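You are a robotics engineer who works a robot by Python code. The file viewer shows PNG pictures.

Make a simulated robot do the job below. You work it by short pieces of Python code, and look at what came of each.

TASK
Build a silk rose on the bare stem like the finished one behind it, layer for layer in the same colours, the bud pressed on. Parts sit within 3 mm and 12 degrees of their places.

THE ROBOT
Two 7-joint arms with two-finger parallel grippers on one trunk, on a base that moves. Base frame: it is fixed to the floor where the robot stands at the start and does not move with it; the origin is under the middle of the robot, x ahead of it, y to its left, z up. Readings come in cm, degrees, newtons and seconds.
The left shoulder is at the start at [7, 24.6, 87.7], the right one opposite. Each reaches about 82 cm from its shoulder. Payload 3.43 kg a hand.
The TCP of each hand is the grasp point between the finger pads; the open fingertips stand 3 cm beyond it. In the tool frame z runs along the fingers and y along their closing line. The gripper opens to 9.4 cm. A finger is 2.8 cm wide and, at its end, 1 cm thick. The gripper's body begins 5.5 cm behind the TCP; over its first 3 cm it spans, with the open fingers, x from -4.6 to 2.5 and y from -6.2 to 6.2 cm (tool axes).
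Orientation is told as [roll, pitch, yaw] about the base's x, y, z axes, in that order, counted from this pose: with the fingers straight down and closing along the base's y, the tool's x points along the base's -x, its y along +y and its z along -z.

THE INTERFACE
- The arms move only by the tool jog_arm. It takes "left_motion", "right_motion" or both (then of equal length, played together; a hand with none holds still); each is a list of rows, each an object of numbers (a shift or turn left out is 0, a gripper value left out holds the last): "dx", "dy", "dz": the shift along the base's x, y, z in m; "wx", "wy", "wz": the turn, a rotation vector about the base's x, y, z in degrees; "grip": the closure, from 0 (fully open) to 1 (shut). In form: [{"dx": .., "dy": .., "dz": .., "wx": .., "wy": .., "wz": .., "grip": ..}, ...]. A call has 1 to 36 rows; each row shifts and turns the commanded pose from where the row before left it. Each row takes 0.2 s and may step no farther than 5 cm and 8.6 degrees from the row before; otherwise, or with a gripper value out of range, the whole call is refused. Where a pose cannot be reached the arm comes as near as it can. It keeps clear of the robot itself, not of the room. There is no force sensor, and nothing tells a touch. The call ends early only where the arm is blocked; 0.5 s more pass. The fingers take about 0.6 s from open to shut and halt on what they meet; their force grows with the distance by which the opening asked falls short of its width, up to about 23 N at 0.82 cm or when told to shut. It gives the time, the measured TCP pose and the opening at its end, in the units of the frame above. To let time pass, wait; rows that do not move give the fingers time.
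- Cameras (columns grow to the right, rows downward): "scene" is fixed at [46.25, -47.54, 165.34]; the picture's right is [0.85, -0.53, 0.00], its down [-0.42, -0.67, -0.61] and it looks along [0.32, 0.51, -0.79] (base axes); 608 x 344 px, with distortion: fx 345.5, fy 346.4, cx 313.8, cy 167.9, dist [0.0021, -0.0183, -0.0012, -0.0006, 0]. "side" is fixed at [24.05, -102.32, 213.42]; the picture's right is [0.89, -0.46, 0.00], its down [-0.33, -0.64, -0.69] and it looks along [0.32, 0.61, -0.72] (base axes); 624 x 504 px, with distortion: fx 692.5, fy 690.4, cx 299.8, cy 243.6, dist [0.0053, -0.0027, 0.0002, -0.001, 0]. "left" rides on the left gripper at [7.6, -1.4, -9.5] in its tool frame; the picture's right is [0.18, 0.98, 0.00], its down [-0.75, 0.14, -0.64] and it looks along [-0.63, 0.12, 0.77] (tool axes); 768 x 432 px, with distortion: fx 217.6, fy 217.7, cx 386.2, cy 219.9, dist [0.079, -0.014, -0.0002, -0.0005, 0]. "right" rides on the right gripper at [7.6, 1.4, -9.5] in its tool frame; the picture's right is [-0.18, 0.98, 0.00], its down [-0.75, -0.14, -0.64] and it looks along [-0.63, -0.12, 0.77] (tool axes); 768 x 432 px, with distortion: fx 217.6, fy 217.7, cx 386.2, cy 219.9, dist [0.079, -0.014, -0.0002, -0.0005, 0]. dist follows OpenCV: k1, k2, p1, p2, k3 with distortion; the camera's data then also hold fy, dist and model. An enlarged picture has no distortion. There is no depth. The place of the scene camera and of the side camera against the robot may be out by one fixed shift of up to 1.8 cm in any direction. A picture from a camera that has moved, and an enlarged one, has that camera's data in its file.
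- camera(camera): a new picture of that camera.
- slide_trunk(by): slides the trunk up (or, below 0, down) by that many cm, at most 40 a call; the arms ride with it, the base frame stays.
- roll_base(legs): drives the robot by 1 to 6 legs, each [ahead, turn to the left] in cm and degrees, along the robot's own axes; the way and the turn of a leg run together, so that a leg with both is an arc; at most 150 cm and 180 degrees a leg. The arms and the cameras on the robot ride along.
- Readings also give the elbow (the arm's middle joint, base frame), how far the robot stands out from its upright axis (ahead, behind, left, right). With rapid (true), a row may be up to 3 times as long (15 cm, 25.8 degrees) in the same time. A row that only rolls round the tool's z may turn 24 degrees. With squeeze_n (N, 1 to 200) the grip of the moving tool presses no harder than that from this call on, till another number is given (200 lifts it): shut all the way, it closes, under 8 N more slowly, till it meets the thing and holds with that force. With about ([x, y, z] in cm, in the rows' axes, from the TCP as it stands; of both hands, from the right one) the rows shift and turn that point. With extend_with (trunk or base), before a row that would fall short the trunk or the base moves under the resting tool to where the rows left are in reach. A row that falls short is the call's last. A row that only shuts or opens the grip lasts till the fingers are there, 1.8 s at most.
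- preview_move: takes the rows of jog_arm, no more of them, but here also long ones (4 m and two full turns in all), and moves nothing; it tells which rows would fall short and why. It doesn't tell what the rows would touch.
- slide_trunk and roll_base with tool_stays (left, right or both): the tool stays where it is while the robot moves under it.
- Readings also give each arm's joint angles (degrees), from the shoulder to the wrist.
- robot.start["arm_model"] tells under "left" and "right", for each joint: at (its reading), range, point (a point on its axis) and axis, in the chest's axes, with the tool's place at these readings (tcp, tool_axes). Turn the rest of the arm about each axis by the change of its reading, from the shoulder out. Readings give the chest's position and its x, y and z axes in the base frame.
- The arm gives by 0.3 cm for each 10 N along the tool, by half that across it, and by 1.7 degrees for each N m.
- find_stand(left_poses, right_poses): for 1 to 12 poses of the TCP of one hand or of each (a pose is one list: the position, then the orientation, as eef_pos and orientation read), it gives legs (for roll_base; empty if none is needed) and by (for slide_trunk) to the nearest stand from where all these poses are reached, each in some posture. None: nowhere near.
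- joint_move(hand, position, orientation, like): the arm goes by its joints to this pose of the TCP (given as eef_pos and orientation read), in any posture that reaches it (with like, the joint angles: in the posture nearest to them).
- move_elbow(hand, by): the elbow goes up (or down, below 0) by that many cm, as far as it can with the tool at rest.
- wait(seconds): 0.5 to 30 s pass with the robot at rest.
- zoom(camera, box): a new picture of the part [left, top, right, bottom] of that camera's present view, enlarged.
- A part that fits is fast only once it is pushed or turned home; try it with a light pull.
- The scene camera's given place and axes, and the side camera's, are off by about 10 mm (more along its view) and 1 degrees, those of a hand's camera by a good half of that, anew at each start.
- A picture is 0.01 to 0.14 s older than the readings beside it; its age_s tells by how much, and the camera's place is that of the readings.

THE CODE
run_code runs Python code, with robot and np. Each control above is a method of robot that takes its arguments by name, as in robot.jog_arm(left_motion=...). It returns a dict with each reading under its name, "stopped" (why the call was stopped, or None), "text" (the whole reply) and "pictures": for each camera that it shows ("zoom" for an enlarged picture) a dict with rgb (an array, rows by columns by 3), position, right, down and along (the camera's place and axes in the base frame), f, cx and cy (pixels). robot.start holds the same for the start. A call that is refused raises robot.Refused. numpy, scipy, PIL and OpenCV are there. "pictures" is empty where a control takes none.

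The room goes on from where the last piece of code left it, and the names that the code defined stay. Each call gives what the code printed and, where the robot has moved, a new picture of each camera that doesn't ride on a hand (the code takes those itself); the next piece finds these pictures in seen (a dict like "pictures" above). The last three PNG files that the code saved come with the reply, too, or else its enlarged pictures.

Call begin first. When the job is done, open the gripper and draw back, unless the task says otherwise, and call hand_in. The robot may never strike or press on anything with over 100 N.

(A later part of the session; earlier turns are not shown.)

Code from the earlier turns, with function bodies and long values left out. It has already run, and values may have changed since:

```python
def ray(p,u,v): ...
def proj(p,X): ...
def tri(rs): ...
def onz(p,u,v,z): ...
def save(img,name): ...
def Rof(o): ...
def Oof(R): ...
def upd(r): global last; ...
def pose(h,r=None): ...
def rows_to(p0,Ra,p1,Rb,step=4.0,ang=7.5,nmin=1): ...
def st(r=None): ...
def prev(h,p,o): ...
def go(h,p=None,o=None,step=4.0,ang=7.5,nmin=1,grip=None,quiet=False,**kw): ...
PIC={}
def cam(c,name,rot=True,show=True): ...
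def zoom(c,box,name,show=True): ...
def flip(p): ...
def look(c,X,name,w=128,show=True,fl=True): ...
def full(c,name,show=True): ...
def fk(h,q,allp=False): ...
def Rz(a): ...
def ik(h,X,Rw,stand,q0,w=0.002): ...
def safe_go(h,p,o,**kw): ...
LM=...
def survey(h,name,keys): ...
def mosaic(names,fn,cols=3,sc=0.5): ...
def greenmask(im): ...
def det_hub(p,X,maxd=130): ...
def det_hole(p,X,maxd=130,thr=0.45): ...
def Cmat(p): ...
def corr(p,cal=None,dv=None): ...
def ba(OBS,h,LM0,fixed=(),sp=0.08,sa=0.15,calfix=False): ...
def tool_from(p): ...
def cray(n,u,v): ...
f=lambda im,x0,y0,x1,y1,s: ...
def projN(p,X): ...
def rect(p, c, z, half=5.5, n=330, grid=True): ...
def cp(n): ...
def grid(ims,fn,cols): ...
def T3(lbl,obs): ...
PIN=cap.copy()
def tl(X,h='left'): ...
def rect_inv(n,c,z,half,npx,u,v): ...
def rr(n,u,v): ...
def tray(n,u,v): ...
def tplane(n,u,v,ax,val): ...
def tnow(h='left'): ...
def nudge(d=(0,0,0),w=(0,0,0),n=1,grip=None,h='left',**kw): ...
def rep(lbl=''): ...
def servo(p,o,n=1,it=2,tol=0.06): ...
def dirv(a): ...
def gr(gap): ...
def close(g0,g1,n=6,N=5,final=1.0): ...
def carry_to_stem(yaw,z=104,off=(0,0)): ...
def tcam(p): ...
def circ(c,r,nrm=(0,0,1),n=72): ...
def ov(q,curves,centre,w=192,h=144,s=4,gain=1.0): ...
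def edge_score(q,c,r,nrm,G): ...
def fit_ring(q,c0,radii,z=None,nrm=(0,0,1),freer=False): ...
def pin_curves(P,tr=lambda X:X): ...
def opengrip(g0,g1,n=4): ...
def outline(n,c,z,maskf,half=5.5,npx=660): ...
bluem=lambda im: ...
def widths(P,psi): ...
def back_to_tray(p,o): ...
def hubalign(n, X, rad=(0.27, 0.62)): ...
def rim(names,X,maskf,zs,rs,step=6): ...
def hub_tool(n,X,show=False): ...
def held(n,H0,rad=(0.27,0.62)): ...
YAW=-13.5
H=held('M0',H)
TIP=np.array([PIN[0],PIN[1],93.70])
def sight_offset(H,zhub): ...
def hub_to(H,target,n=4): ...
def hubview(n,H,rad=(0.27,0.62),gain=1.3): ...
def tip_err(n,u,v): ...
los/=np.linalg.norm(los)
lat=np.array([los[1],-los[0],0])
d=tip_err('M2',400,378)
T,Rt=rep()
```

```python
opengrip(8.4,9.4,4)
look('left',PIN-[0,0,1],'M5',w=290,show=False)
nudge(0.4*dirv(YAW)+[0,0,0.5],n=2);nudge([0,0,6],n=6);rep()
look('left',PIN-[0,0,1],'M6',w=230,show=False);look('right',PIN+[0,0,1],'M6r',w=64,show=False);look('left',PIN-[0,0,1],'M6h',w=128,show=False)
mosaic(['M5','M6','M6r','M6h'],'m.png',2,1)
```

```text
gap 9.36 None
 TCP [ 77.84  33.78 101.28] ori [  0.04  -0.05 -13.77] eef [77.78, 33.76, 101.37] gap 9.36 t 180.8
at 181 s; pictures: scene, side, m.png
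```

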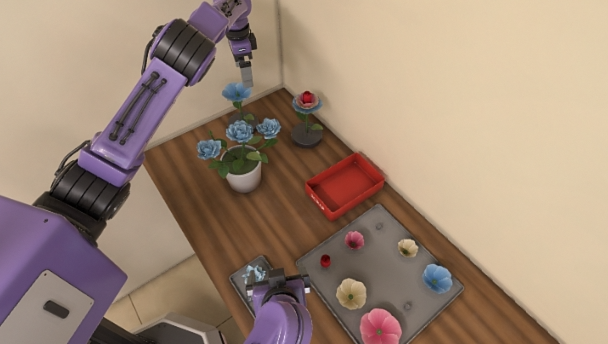

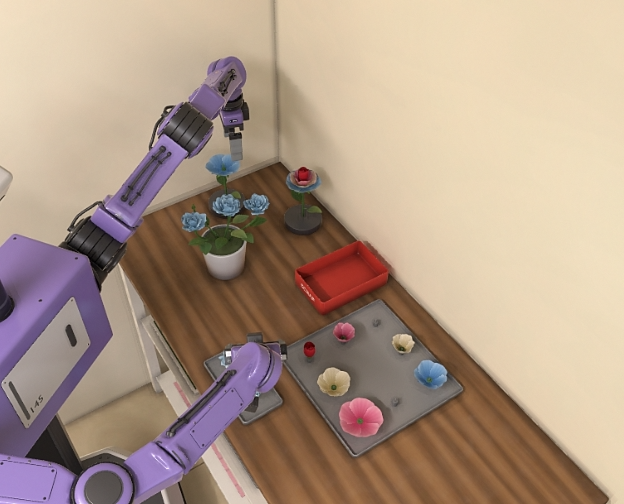

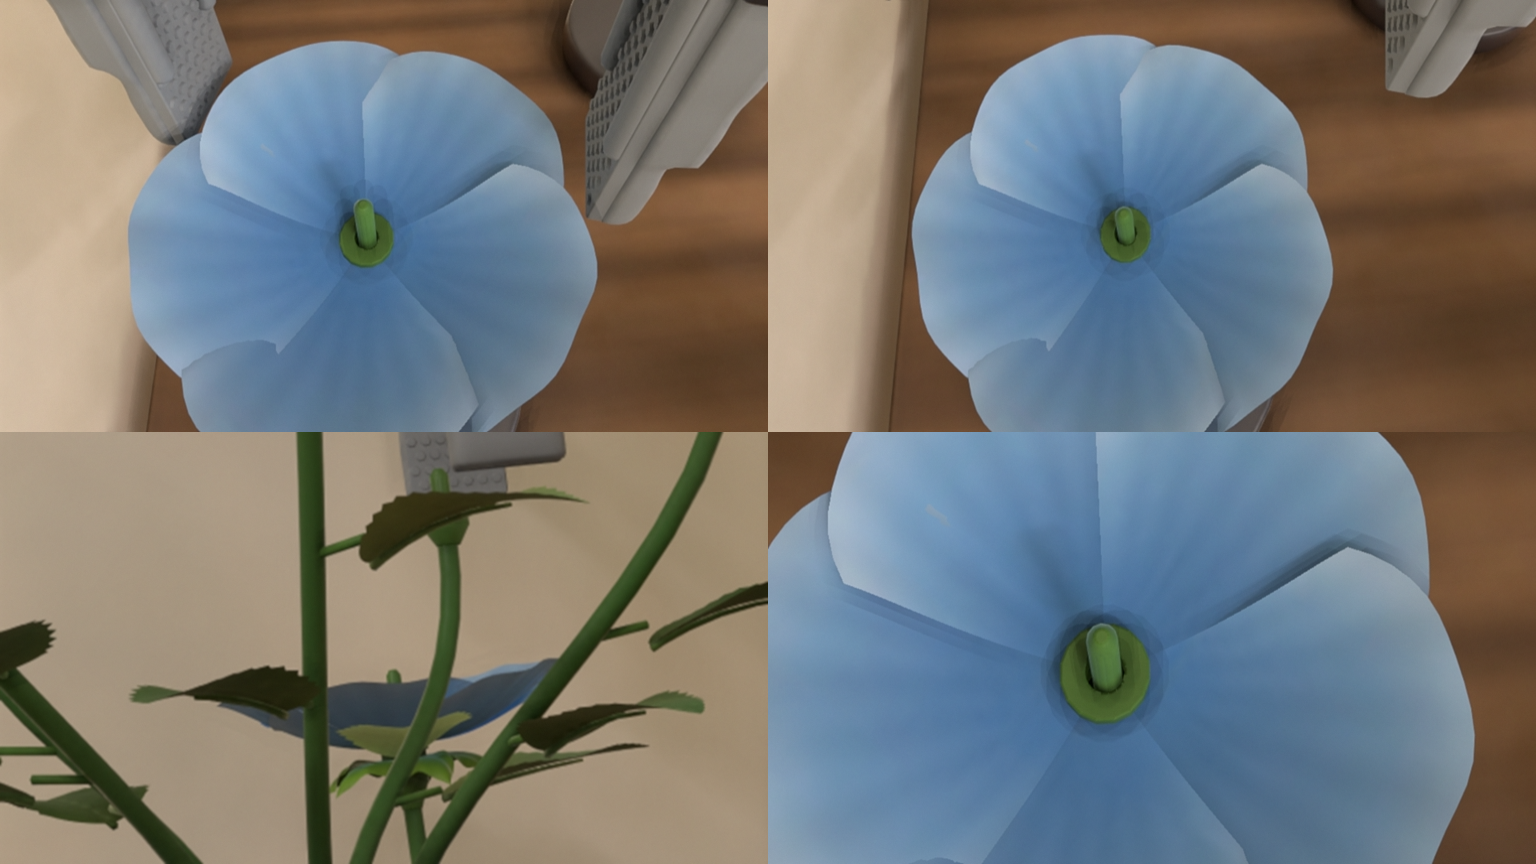

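```python
OBSV=([56.5,-23,92],[0,-45,68])
safe_go('right',[44,-36,100],[0,-40,55])
nudge([0,0,6],squeeze_n=200)
back_to_tray([72,-29,100],[0,0,-20])
creamm=lambda im:(im[...,0]>im[...,2]*1.22)&(im[...,1]>im[...,0]*0.76)&(im[...,0]>150)
for n,p_,o_ in [('N0',[73,-29,92],[0,0,50]),('N1',[69,-31,92],[0,-10,0]),('N2',[70,-31,91],[0,0,-53])]:
    safe_go('left',p_,o_);look('left',LM['cream']+[0,0,1.5],n,w=230,show=False)
ims=[]
for n in ('N0','N1','N2'):
    ims.append(PIC[n]['rgb']);m=creamm(PIC[n]['rgb'].astype(float));ims.append(np.repeat(m[...,None]*255,3,2).astype(np.uint8))
mosaic(ims,'m.png',2,0.8)
```

```text
right [43.96, -35.79, 100.1] [-0.2, -40.4, 55.4] gap 9.39 J [87.9, 26.9, 95.3, 103.7, -50.5, -70.0, -14.3] elb [5.63, -58.25, 111.75]
left [73.13, -28.96, 91.93] [0.0, 0.2, 50.0] gap 9.36 J [129.9, -10.5, -28.2, 88.1, 52.6, -62.3, 81.8] elb [46.22, -19.96, 128.9]
left [68.94, -30.94, 92.14] [-0.4, -10.1, 0.2] gap 9.36 J [139.7, -12.4, -15.2, 100.2, 31.2, -42.0, 42.5] elb [43.51, -18.39, 132.33]
left [70.01, -31.11, 90.96] [0.4, 0.0, -53.0] gap 9.36 J [136.3, 5.0, -6.7, 90.9, 14.7, -52.5, 2.1] elb [50.31, -14.39, 131.64]
at 197 s; pictures: scene, side, m.png
```

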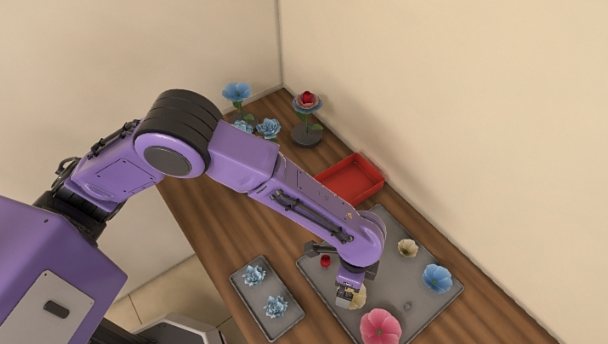

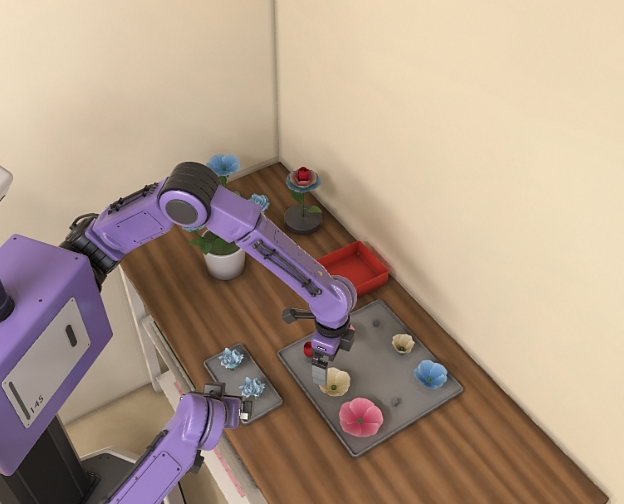

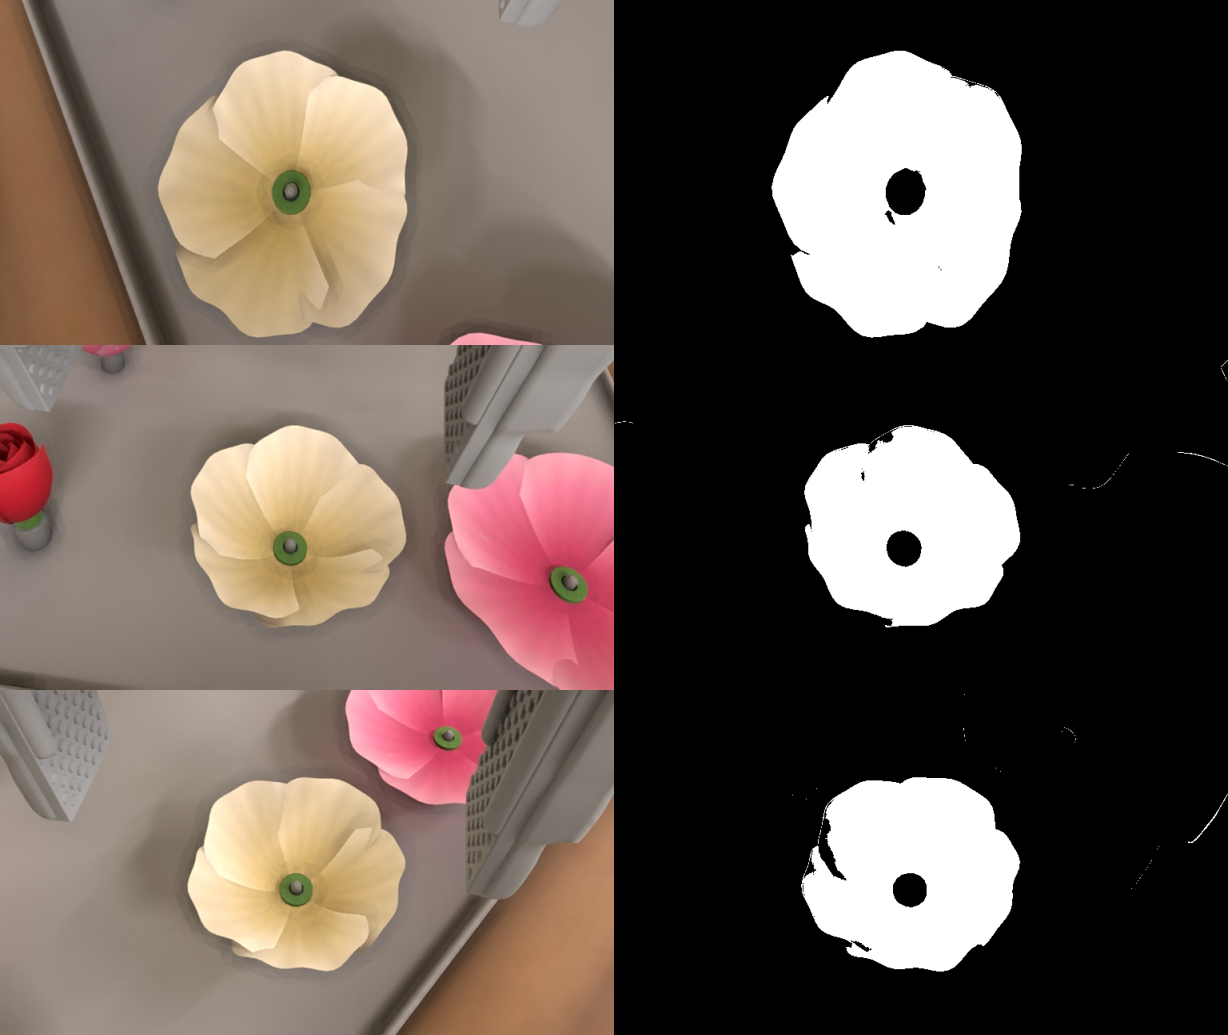

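```python
creamm=lambda im:((im[...,0]>im[...,2]*1.22)|(im[...,1]>205))&(im[...,1]>im[...,0]*0.74)&(im[...,0]>150)
RC=rim(['N0','N1','N2','A3_cream','A8_cream','A11_cream','A5_cream'],LM['cream'],creamm,np.arange(81.2,83.2,0.03),np.arange(2.8,4.2,0.02))
print(RC.round(2).tolist())
def gripinfo(RR,psis):
    th=np.arange(0,360,1.);rr_=np.interp(th,np.r_[RR[:,0],360],np.r_[RR[:,1],RR[0,1]]);zz=np.interp(th,np.r_[RR[:,0],360],np.r_[RR[:,2],RR[0,2]]);Pb=rr_[:,None]*np.array([dirv(t)[:2] for t in th])
    for psi in psis:
        y=Pb@dirv(90+psi)[:2];x=Pb@dirv(psi)[:2];m=np.abs(x)<1.38;i,j=y[m].argmax(),y[m].argmin()
        print(psi,'y',np.round([y[m][i],y[m][j]],2),'x',np.round([x[m][i],x[m][j]],2),'z',np.round([zz[m][i],zz[m][j]],2),'w',round(y[m][i]-y[m][j],2))
gripinfo(RC,range(-75,70,5))
```

```text
[[0.0, 3.64, 82.52, 0.04], [6.0, 3.72, 82.49, 0.03], [12.0, 3.72, 82.46, 0.04], [18.0, 3.56, 82.49, 0.04], [24.0, 3.4, 82.4, 0.03], [30.0, 3.38, 82.22, 0.04], [36.0, 3.46, 81.98, 0.02], [42.0, 3.46, 82.25, 0.01], [48.0, 3.44, 82.4, 0.02], [54.0, 3.52, 82.46, 0.01], [60.0, 3.66, 82.46, 0.01], [66.0, 3.72, 82.46, 0.01], [72.0, 3.66, 82.49, 0.02], [78.0, 3.66, 82.52, 0.02], [84.0, 3.68, 82.43, 0.02], [90.0, 3.64, 82.4, 0.02], [96.0, 3.46, 82.37, 0.02], [102.0, 3.32, 82.28, 0.03], [108.0, 3.48, 81.98, 0.02], [114.0, 3.46, 82.22, 0.02], [120.0, 3.48, 82.4, 0.02], [126.0, 3.56, 82.37, 0.02], [132.0, 3.58, 82.46, 0.03], [138.0, 3.54, 82.52, 0.03], [144.0, 3.58, 82.46, 0.05], [150.0, 3.7, 82.43, 0.05], [156.0, 3.74, 82.4, 0.06], [162.0, 3.62, 82.37, 0.05], [168.0, 3.48, 82.37, 0.05], [174.0, 3.42, 82.22, 0.05], [180.0, 3.34, 82.04, 0.07], [186.0, 3.52, 82.19, 0.08], [192.0, 3.56, 82.31, 0.07], [198.0, 3.6, 82.37, 0.07], [204.0, 3.54, 82.46, 0.06], [210.0, 3.46, 82.55, 0.05], [216.0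, 3.46, 82.55, 0.04], [222.0, 3.58, 82.49, 0.04], [228.0, 3.66, 82.43, 0.04], [234.0, 3.6, 82.4, 0.05], [240.0, 3.54, 82.34, 0.04], [246.0, 3.52, 82.22, 0.03], [252.0, 3.44, 82.01, 0.03], [258.0, 3.5, 82.22, 0.03], [264.0, 3.68, 82.31, 0.04], [270.0, 3.72, 82.37, 0.03], [276.0, 3.68, 82.4, 0.04], [282.0, 3.64, 82.49, 0.04], [288.0, 3.66, 82.46, 0.03], [294.0, 3.6, 82.49, 0.04], [300.0, 3.46, 82.52, 0.02], [306.0, 3.4, 82.49, 0.02], [312.0, 3.46, 82.43, 0.04], [318.0, 3.48, 82.28, 0.04], [324.0, 3.42, 82.07, 0.04], [330.0, 3.38, 82.31, 0.04], [336.0, 3.44, 82.43, 0.03], [342.0, 3.58, 82.46, 0.04], [348.0, 3.66, 82.46, 0.04], [354.0, 3.64, 82.49, 0.04]]
-75 y [ 3.71 -3.6 ] x [0.19 0.19] z [82.46 82.37] w 7.31
-70 y [ 3.68 -3.6 ] x [ 0.52 -0.13] z [82.46 82.37] w 7.28
-65 y [ 3.62 -3.57] x [ 0.84 -0.44] z [82.46 82.37] w 7.2
-60 y [ 3.54 -3.53] x [ 1.15 -0.56] z [82.46 82.42] w 7.06
-55 y [ 3.46 -3.57] x [-0.06  0.76] z [81.98 82.44] w 7.03
-50 y [ 3.46 -3.62] x [0.   0.51] z [82.16 82.43] w 7.08
-45 y [ 3.54 -3.65] x [-0.95  0.19] z [82.46 82.43] w 7.19
-40 y [ 3.6  -3.66] x [-0.64 -0.13] z [82.46 82.43] w 7.26
-35 y [ 3.65 -3.63] x [-0.58 -0.45] z [82.46 82.43] w 7.29
-30 y [ 3.7  -3.59] x [-0.39 -0.57] z [82.46 82.42] w 7.28
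-25 y [ 3.72 -3.54] x [-0.06 -0.56] z [82.46 82.38] w 7.26
-20 y [ 3.71 -3.57] x [0.26 0.89] z [82.46 82.31] w 7.28
-15 y [ 3.67 -3.63] x [0.58 0.58] z [82.46 82.31] w 7.31
-10 y [ 3.67 -3.67] x [-0.19  0.39] z [82.45 82.33] w 7.34
-5 y [ 3.68 -3.71] x [0.06 0.32] z [82.43 82.37] w 7.39
0 y [ 3.66 -3.72] x [ 0.38 -0.  ] z [82.43 82.37] w 7.38
5 y [ 3.63 -3.71] x [ 0.38 -0.32] z [82.41 82.37] w 7.33
10 y [ 3.58 -3.67] x [ 0.63 -0.39] z [82.4  82.39] w 7.26
15 y [ 3.52 -3.65] x [0.94 0.19] z [82.4  82.46] w 7.17
20 y [ 3.48 -3.66] x [ 0.12 -0.13] z [81.98 82.46] w 7.14
25 y [ 3.49 -3.63] x [-0.68 -0.45] z [82.37 82.46] w 7.13
30 y [ 3.54 -3.59] x [-0.37 -0.57] z [82.37 82.48] w 7.13
35 y [ 3.56 -3.53] x [-0.19 -0.69] z [82.4  82.49] w 7.1
40 y [ 3.58 -3.46] x [-0.12 -0.99] z [82.46 82.49] w 7.04
45 y [ 3.58 -3.48] x [0.19 0.18] z [82.46 82.28] w 7.05
50 y [ 3.64 -3.48] x [-0.64 -0.12] z [82.43 82.28] w 7.12
55 y [ 3.69 -3.45] x [-0.39 -0.42] z [82.43 82.28] w 7.14
60 y [ 3.72 -3.5 ] x [-0.39  0.74] z [82.4  82.46] w 7.22
65 y [ 3.74 -3.57] x [-0.07  0.76] z [82.4  82.46] w 7.31
at 197 s; pictures: none, as the robot has not moved
```

```python
YAW=-55;X=LM['cream'].copy();X[2]=80.03
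nudge([0,0,0],grip=gr(8.4))
servo([X[0],X[1],87],[0,0,YAW],n=5,it=1)
h=hub_tool('N3',X);T,Rt=tnow();nudge(Rt@np.array([h[0],h[1]-0.04,0])+[0,0,86-T[2]],n=2)
h=hub_tool('N4',X);T,Rt=tnow();nudge(Rt@np.array([h[0],h[1]-0.04,0])+[0,0,84.62-T[2]],n=4);rep()
h=hub_tool('N5',X)
look('left',X+[0,0,1.5],'N6',w=290)
```

```text
servo TCP [ 70.39 -32.37  87.11] ori [  0.1   -0.28 -55.05] eef [70.47, -32.26, 87.18] gap 8.37 t 199.6
hub world [ 70.43 -32.5   80.03] r [0.65] tool [-0.1  -0.05  7.08]
hub world [ 70.47 -32.53  80.03] r [0.65] tool [0.   0.01 5.96]
 TCP [ 70.54 -32.4   84.71] ori [  0.1   -0.27 -55.03] eef [70.52, -32.29, 84.69] gap 8.37 t 201.6
hub world [ 70.59 -32.43  80.03] r [0.66] tool [-0.03  0.01  4.68]
at 202 s; pictures: scene, side, N6.png
```

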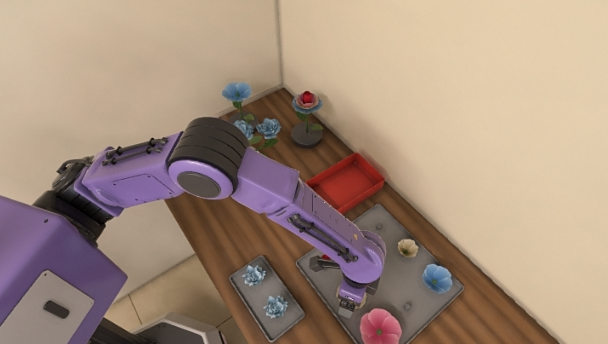

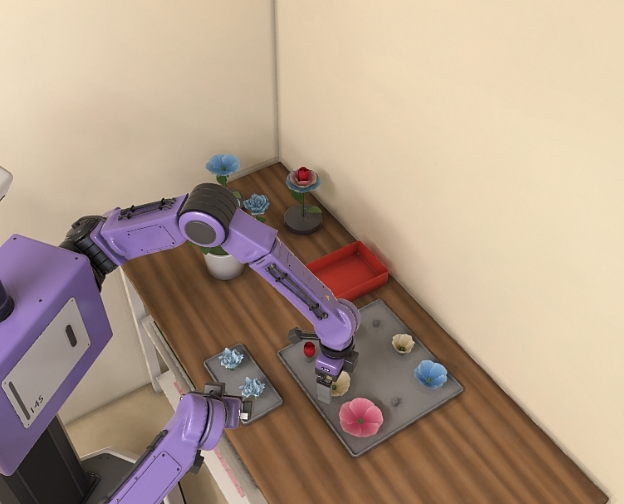

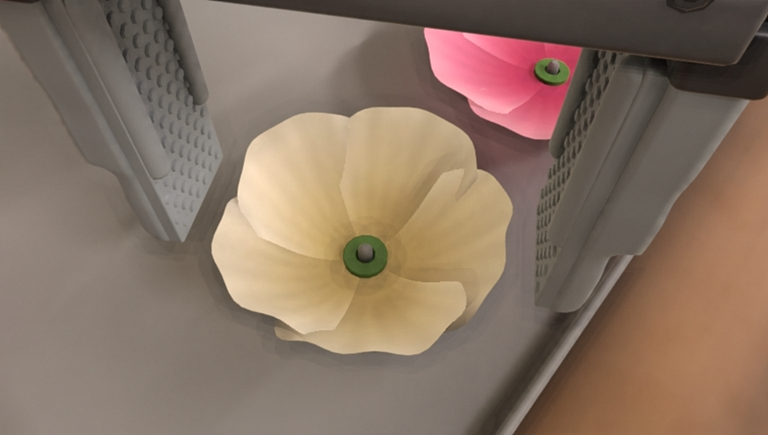

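```python
nudge([0,0,-0.1])
close(8.0,6.6,5,5)
h=hub_tool('N7',X);rep()
look('left',X+[0,0,1.5],'N8',w=290,show=False)
nudge([0,0,1.8],n=8);rep()
H=held('N9',h)
look('left',tl(H)+[0,0,1.5],'N10',w=290,show=False)
mosaic(['N8','N10','N7','N9'],'m.png',2,1)
```

```text
gap 6.7 None
hub world [ 70.58 -32.4   80.03] r [0.66] tool [-0.12  0.11  4.67]
 TCP [ 70.41 -32.36  84.7 ] ori [  0.09  -0.19 -55.04] eef [70.47, -32.4, 84.72] gap 6.7 t 204.5
 TCP [ 70.39 -32.44  86.28] ori [  0.03  -0.25 -55.13] eef [70.47, -32.34, 86.33] gap 6.7 t 206.5
held hub [-0.17  0.12  4.67] [0.27 0.62]
at 207 s; pictures: scene, side, m.png
```

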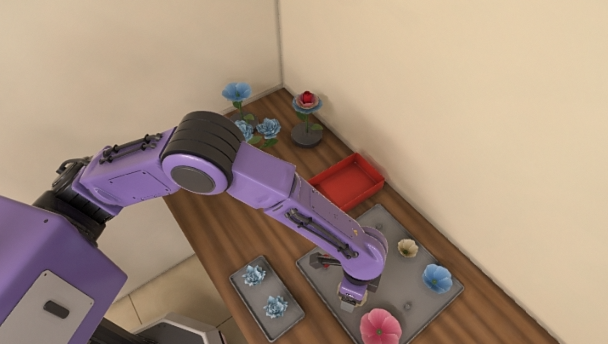

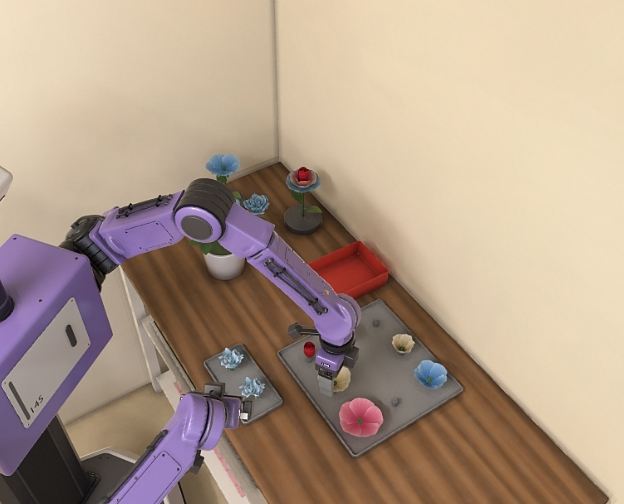

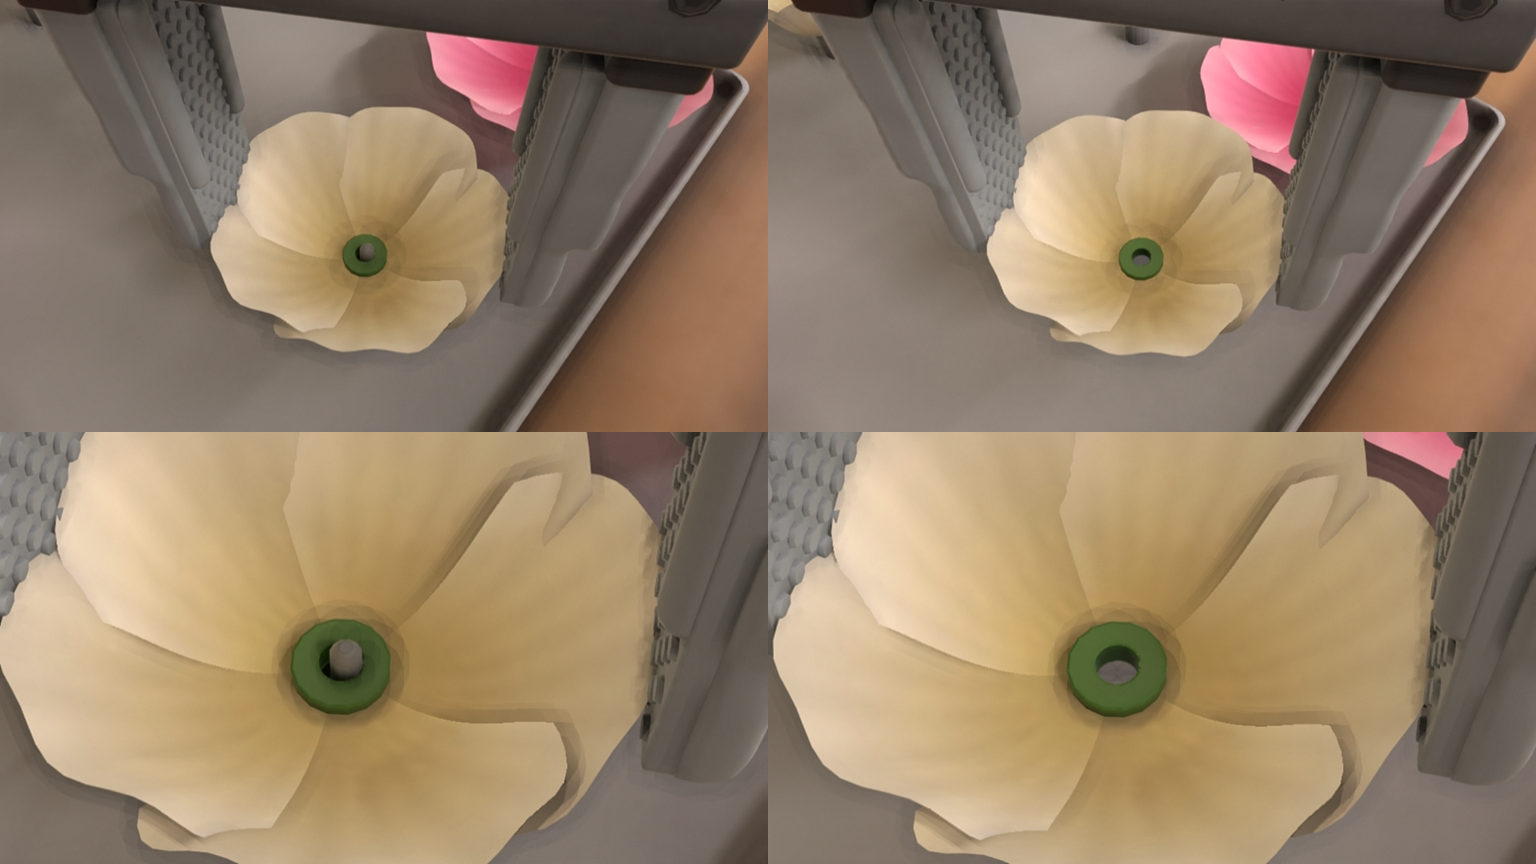

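```python
nudge([1,1,11],n=8)
YAW=3.4;H[2]=4.63
off=-(Rof([0,0,YAW])@H)[:2]
carry_to_stem(YAW,104,off)
safe_go('right',*OBSV)
T,Rt=rep();H=held('O0',H);print('hub',T+Rt@H)
full('left','O0f');look('right',PIN+[0,0,1],'O0r',w=64)
```

```text
right [56.49, -22.98, 92.06] [0.2, -45.1, 67.9] gap 9.39 J [76.0, -10.1, 94.2, 64.8, -51.4, -69.9, -34.2] elb [19.8, -46.79, 106.24]
 TCP [ 74.43  34.31 104.07] ori [ 0.01 -0.05  3.78] eef [74.49, 34.32, 104.04] gap 6.7 t 219.9
held hub [-0.14  0.11  4.63] [0.27 0.62]
hub [74.57 34.43 99.44]
at 220 s; pictures: scene, side, O0f.png, O0r.png
```

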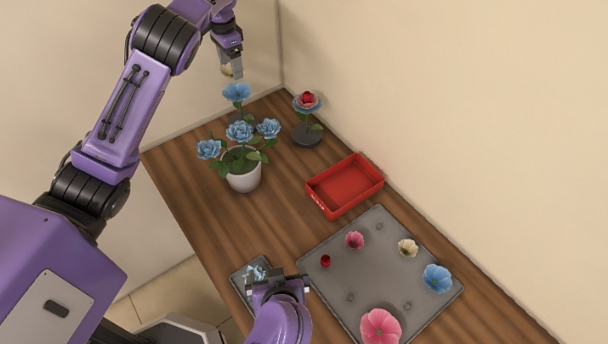

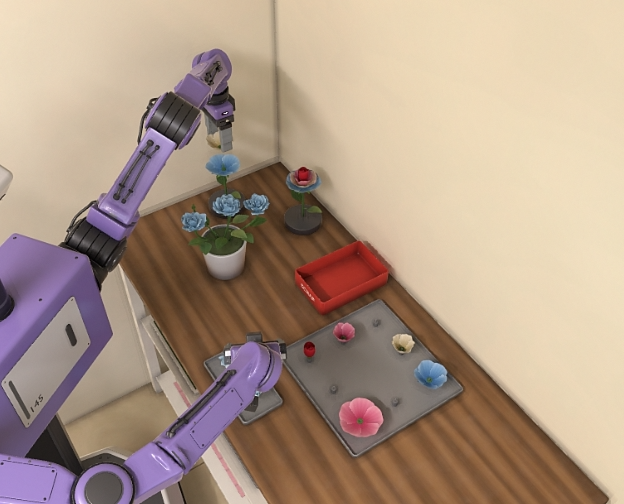

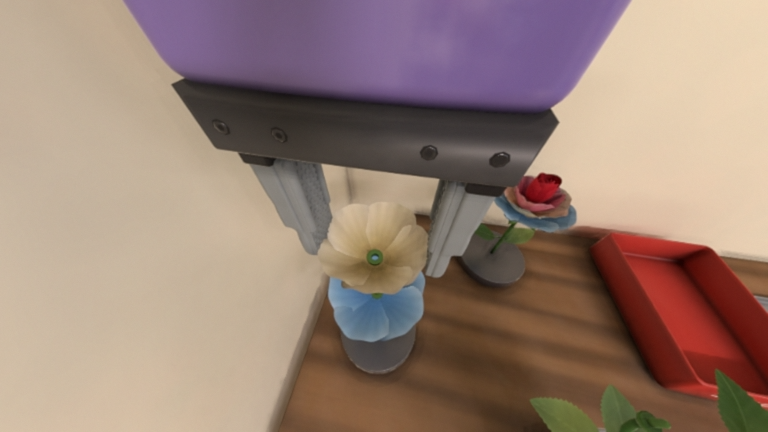

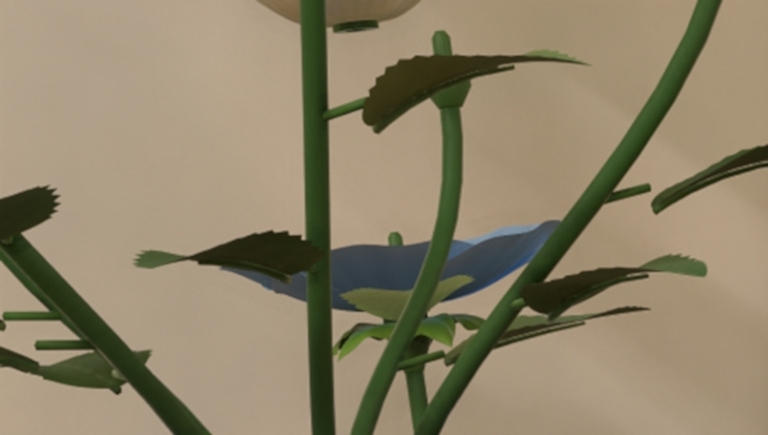

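```python
TIP=np.array([74.74,34.33,93.47]);PIN=TIP-[0,0,0.15]
so=sight_offset(H,94.3);print(so)
hub_to(H,[TIP[0]+so[0],TIP[1]+so[1],95.5],6)
hub_to(H,[TIP[0]+so[0],TIP[1]+so[1],94.3],3)
save(hubview('O1',H),'m.png');look('right',PIN+[0,0,1],'O1r',w=64)
```

```text
[-0.33 -0.11 -0.  ]
hub [74.49 34.22 95.32] eef-based [74.42 34.08 95.36] ori [-0.04 -0.    3.75]
hub [74.29 34.14 94.29] eef-based [74.47 34.24 94.26] ori [0.05 0.06 3.71]
hub refit [-0.14  0.11  4.63]
at 223 s; pictures: scene, side, m.png, O1r.png
```

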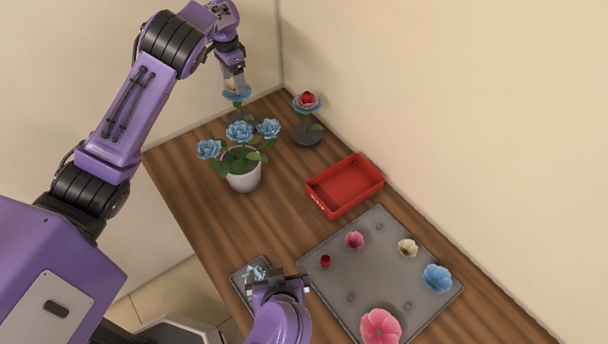

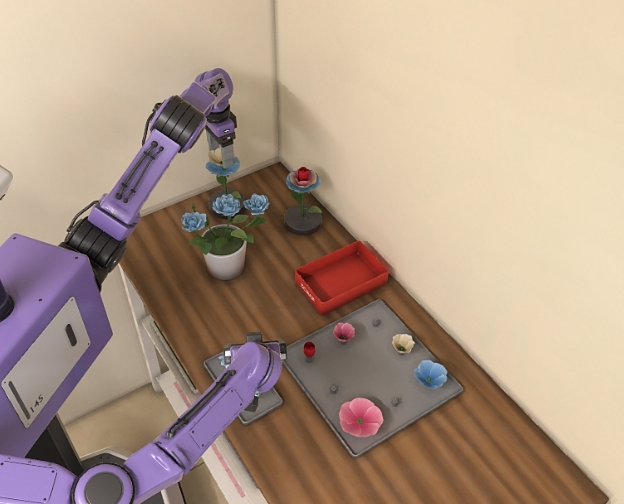

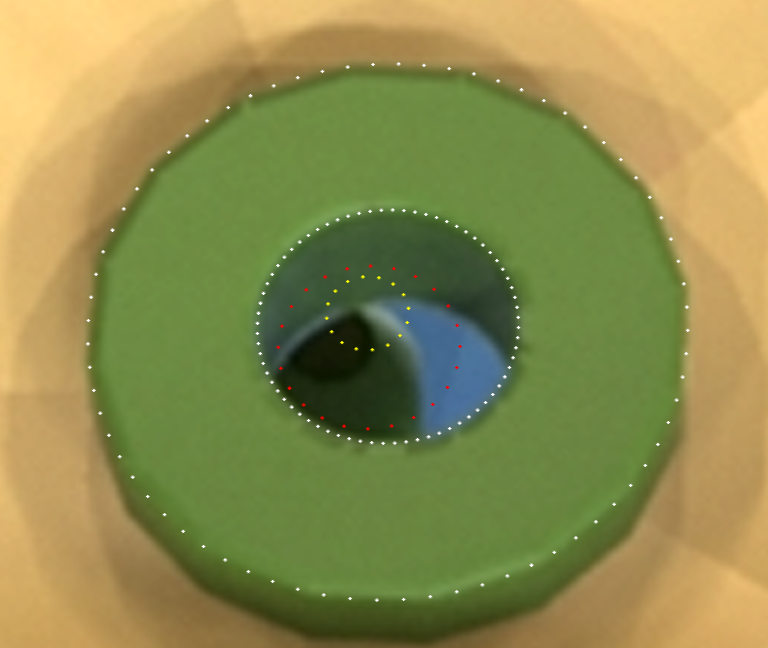

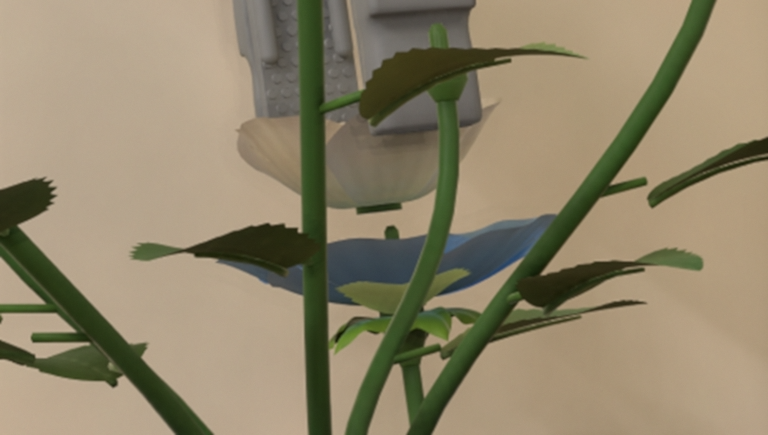

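```python
d=tip_err('O1',331,345);print('lateral',d@lat)
nudge([d[0],d[1],-0.3],n=3);T,Rt=rep();print(T+Rt@H)
save(hubview('O2',H),'m.png');look('right',PIN+[0,0,1],'O2r',w=64)
```

```text
tip seen at [74.64 34.38 93.47] tip-hub [ 0.35  0.24 -0.82]
lateral 0.2494103174816605
 TCP [74.67 34.06 98.79] ori [-0.11 -0.05  3.73] eef [74.62, 34.2, 98.59] gap 6.7 t 223.6
[74.81 34.17 94.16]
hub refit [-0.14  0.11  4.63]
at 224 s; pictures: scene, side, m.png, O2r.png
```

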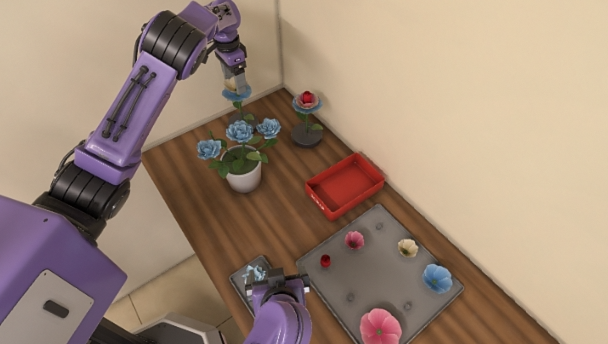

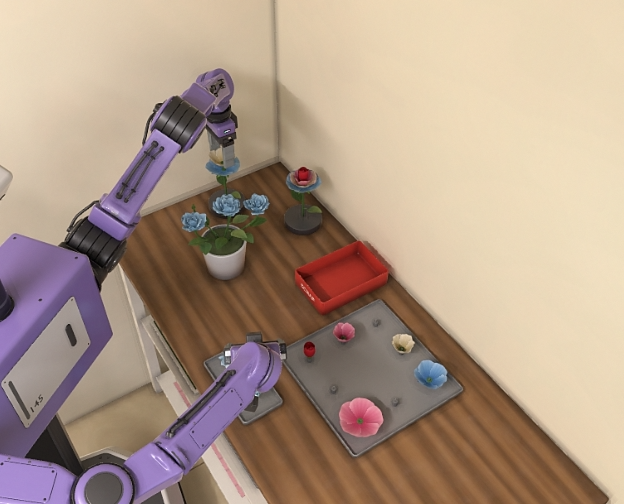

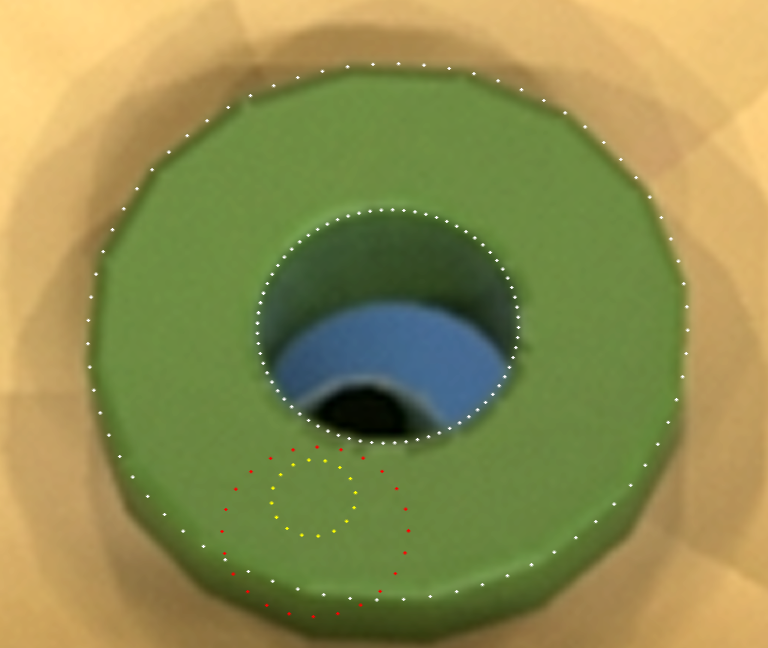

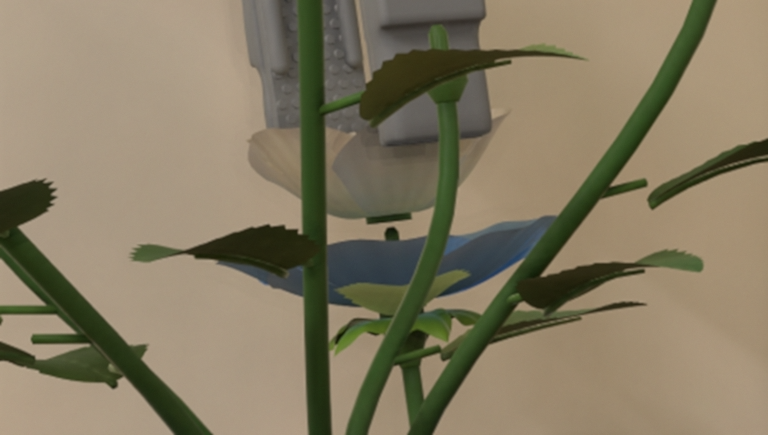

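```python
nudge([0.05,0.07,0],n=1)
nudge([0,0,-0.7],n=4);T,Rt=rep();print(T+Rt@H)
save(hubview('O3',H),'m.png');look('right',PIN+[0,0,1],'O3r',w=64)
```

```text
TCP [74.52 34.15 97.88] ori [-0.05  0.02  3.75] eef [74.56, 34.35, 97.93] gap 6.7 t 225.0
[74.65 34.27 93.25]
hub refit [-0.15  0.11  4.63]
at 225 s; pictures: scene, side, m.png, O3r.png
```

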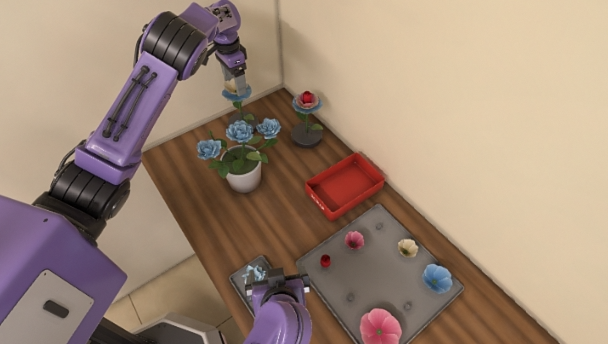

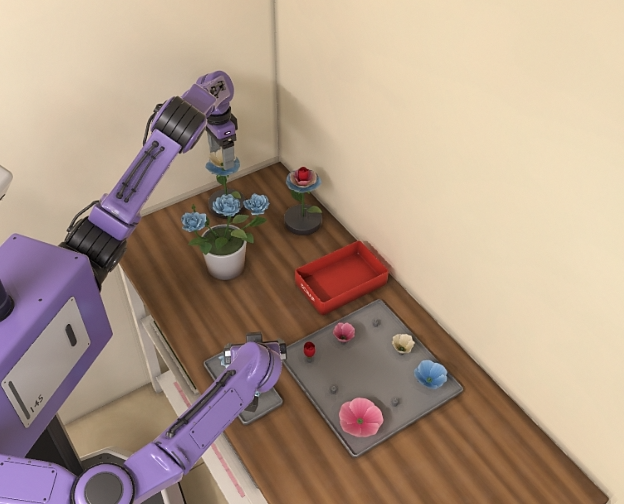

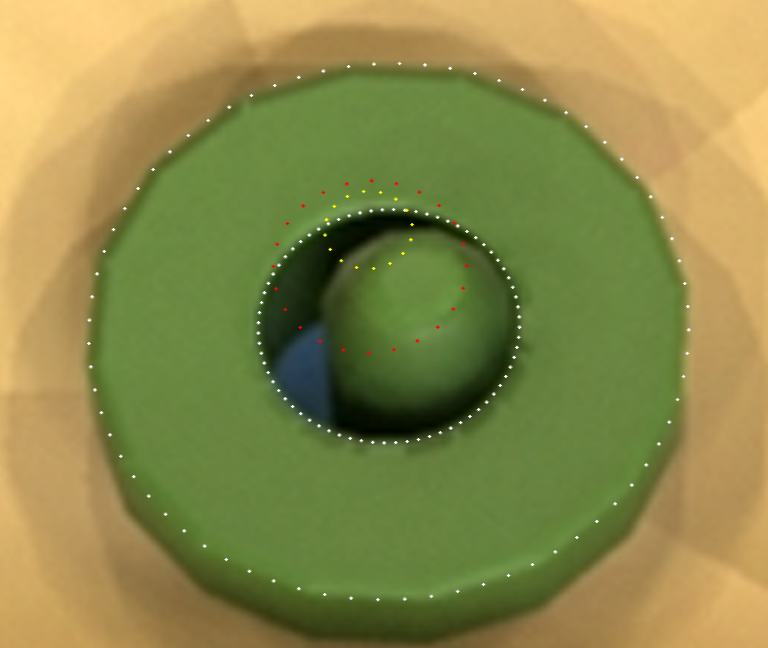

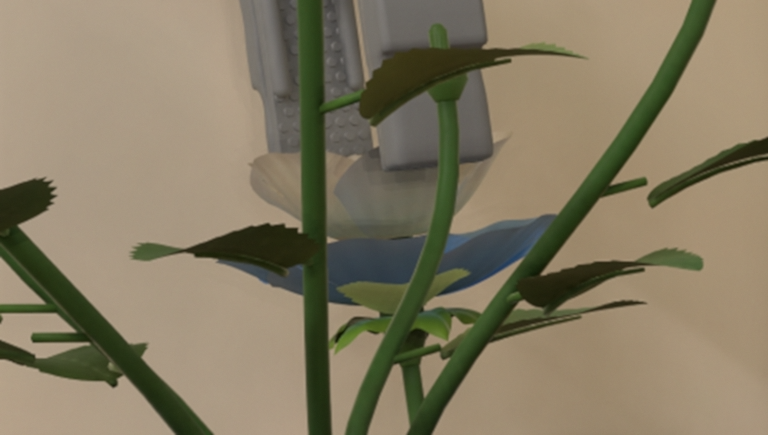

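```python
nudge([0,-0.06,0],n=1)
nudge([0,0,-1.15],n=6);T,Rt=rep();print(T+Rt@H)
save(hubview('O4',H),'m.png');look('right',PIN+[0,0,1],'O4r',w=64);look('left',PIN,'O4z',w=290)
```

```text
TCP [74.56 34.28 96.9 ] ori [-0.   -0.05  3.66] eef [74.59, 34.38, 96.91] gap 6.7 t 227.3
[74.7  34.4  92.27]
hub refit [-0.16  0.11  4.63]
at 227 s; pictures: scene, side, m.png, O4r.png, O4z.png
```

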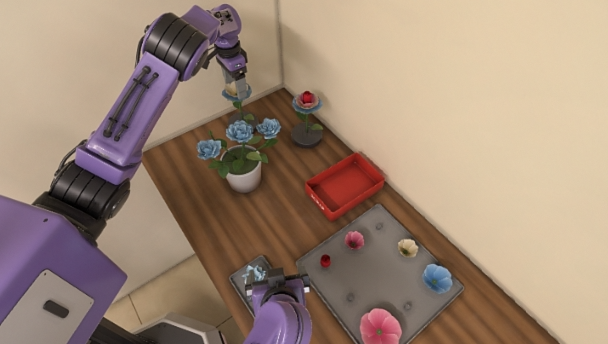

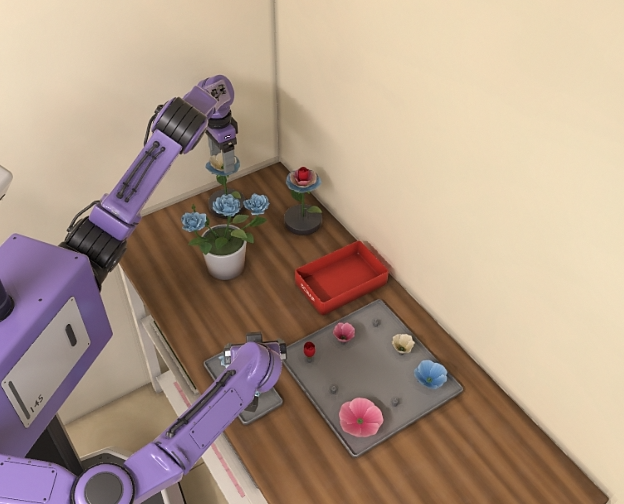

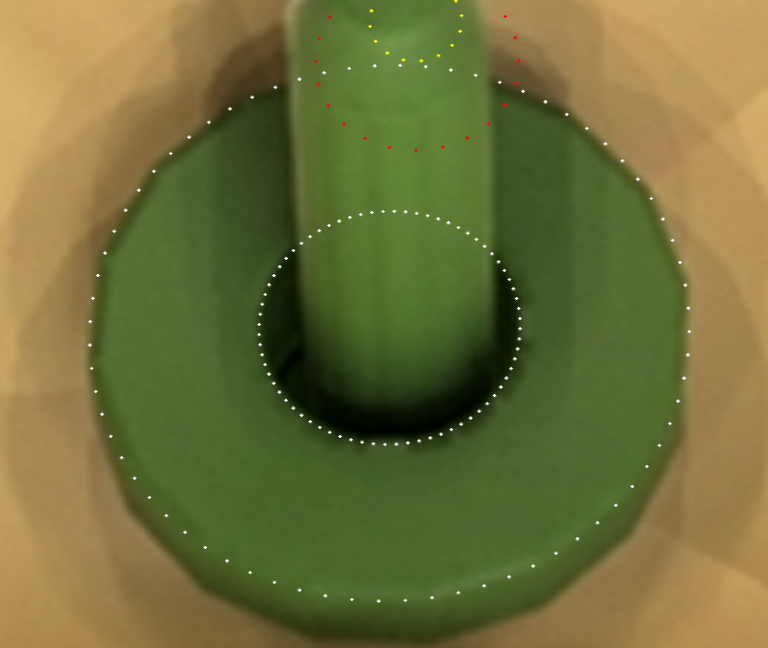

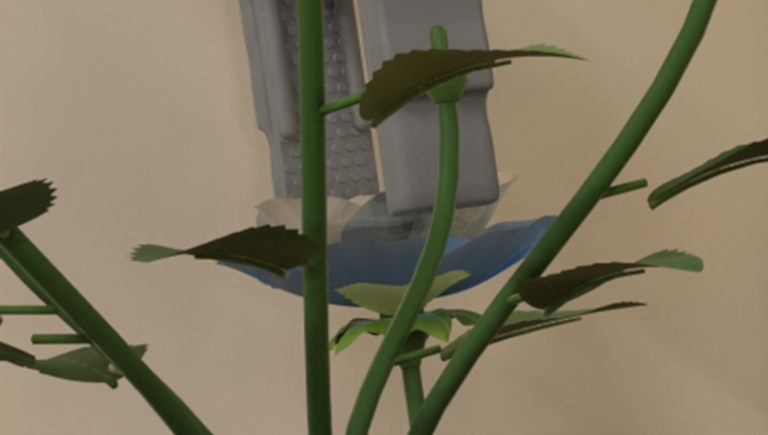

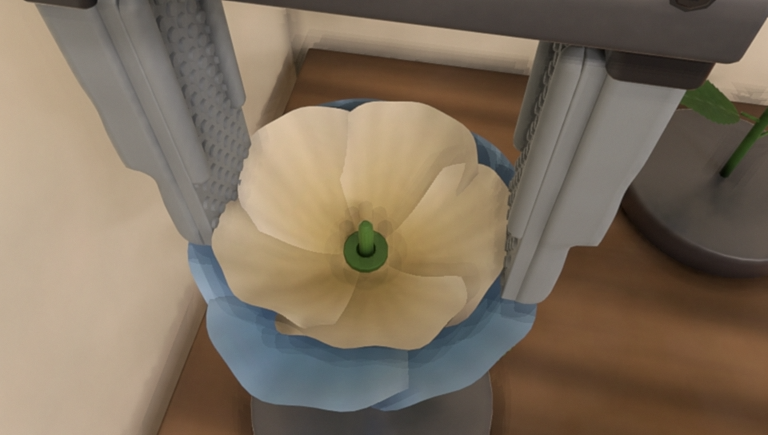

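```python
nudge([0,0,-0.15],n=1)
opengrip(7.1,8.4,4)
look('left',PIN,'O5',w=290,show=False)
nudge([0,0,6],n=8);rep()
look('left',PIN-[0,0,0],'O6',w=230,show=False);look('right',PIN+[0,0,1],'O6r',w=64,show=False);look('left',PIN-[0,0,1],'O6h',w=128,show=False)
mosaic(['O5','O6','O6r','O6h'],'m.png',2,1)
```

```text
gap 8.37 None
 TCP [ 74.63  34.24 102.57] ori [-0.09 -0.05  3.63] eef [74.72, 34.24, 102.61] gap 8.37 t 231.5
at 231 s; pictures: scene, side, m.png
```

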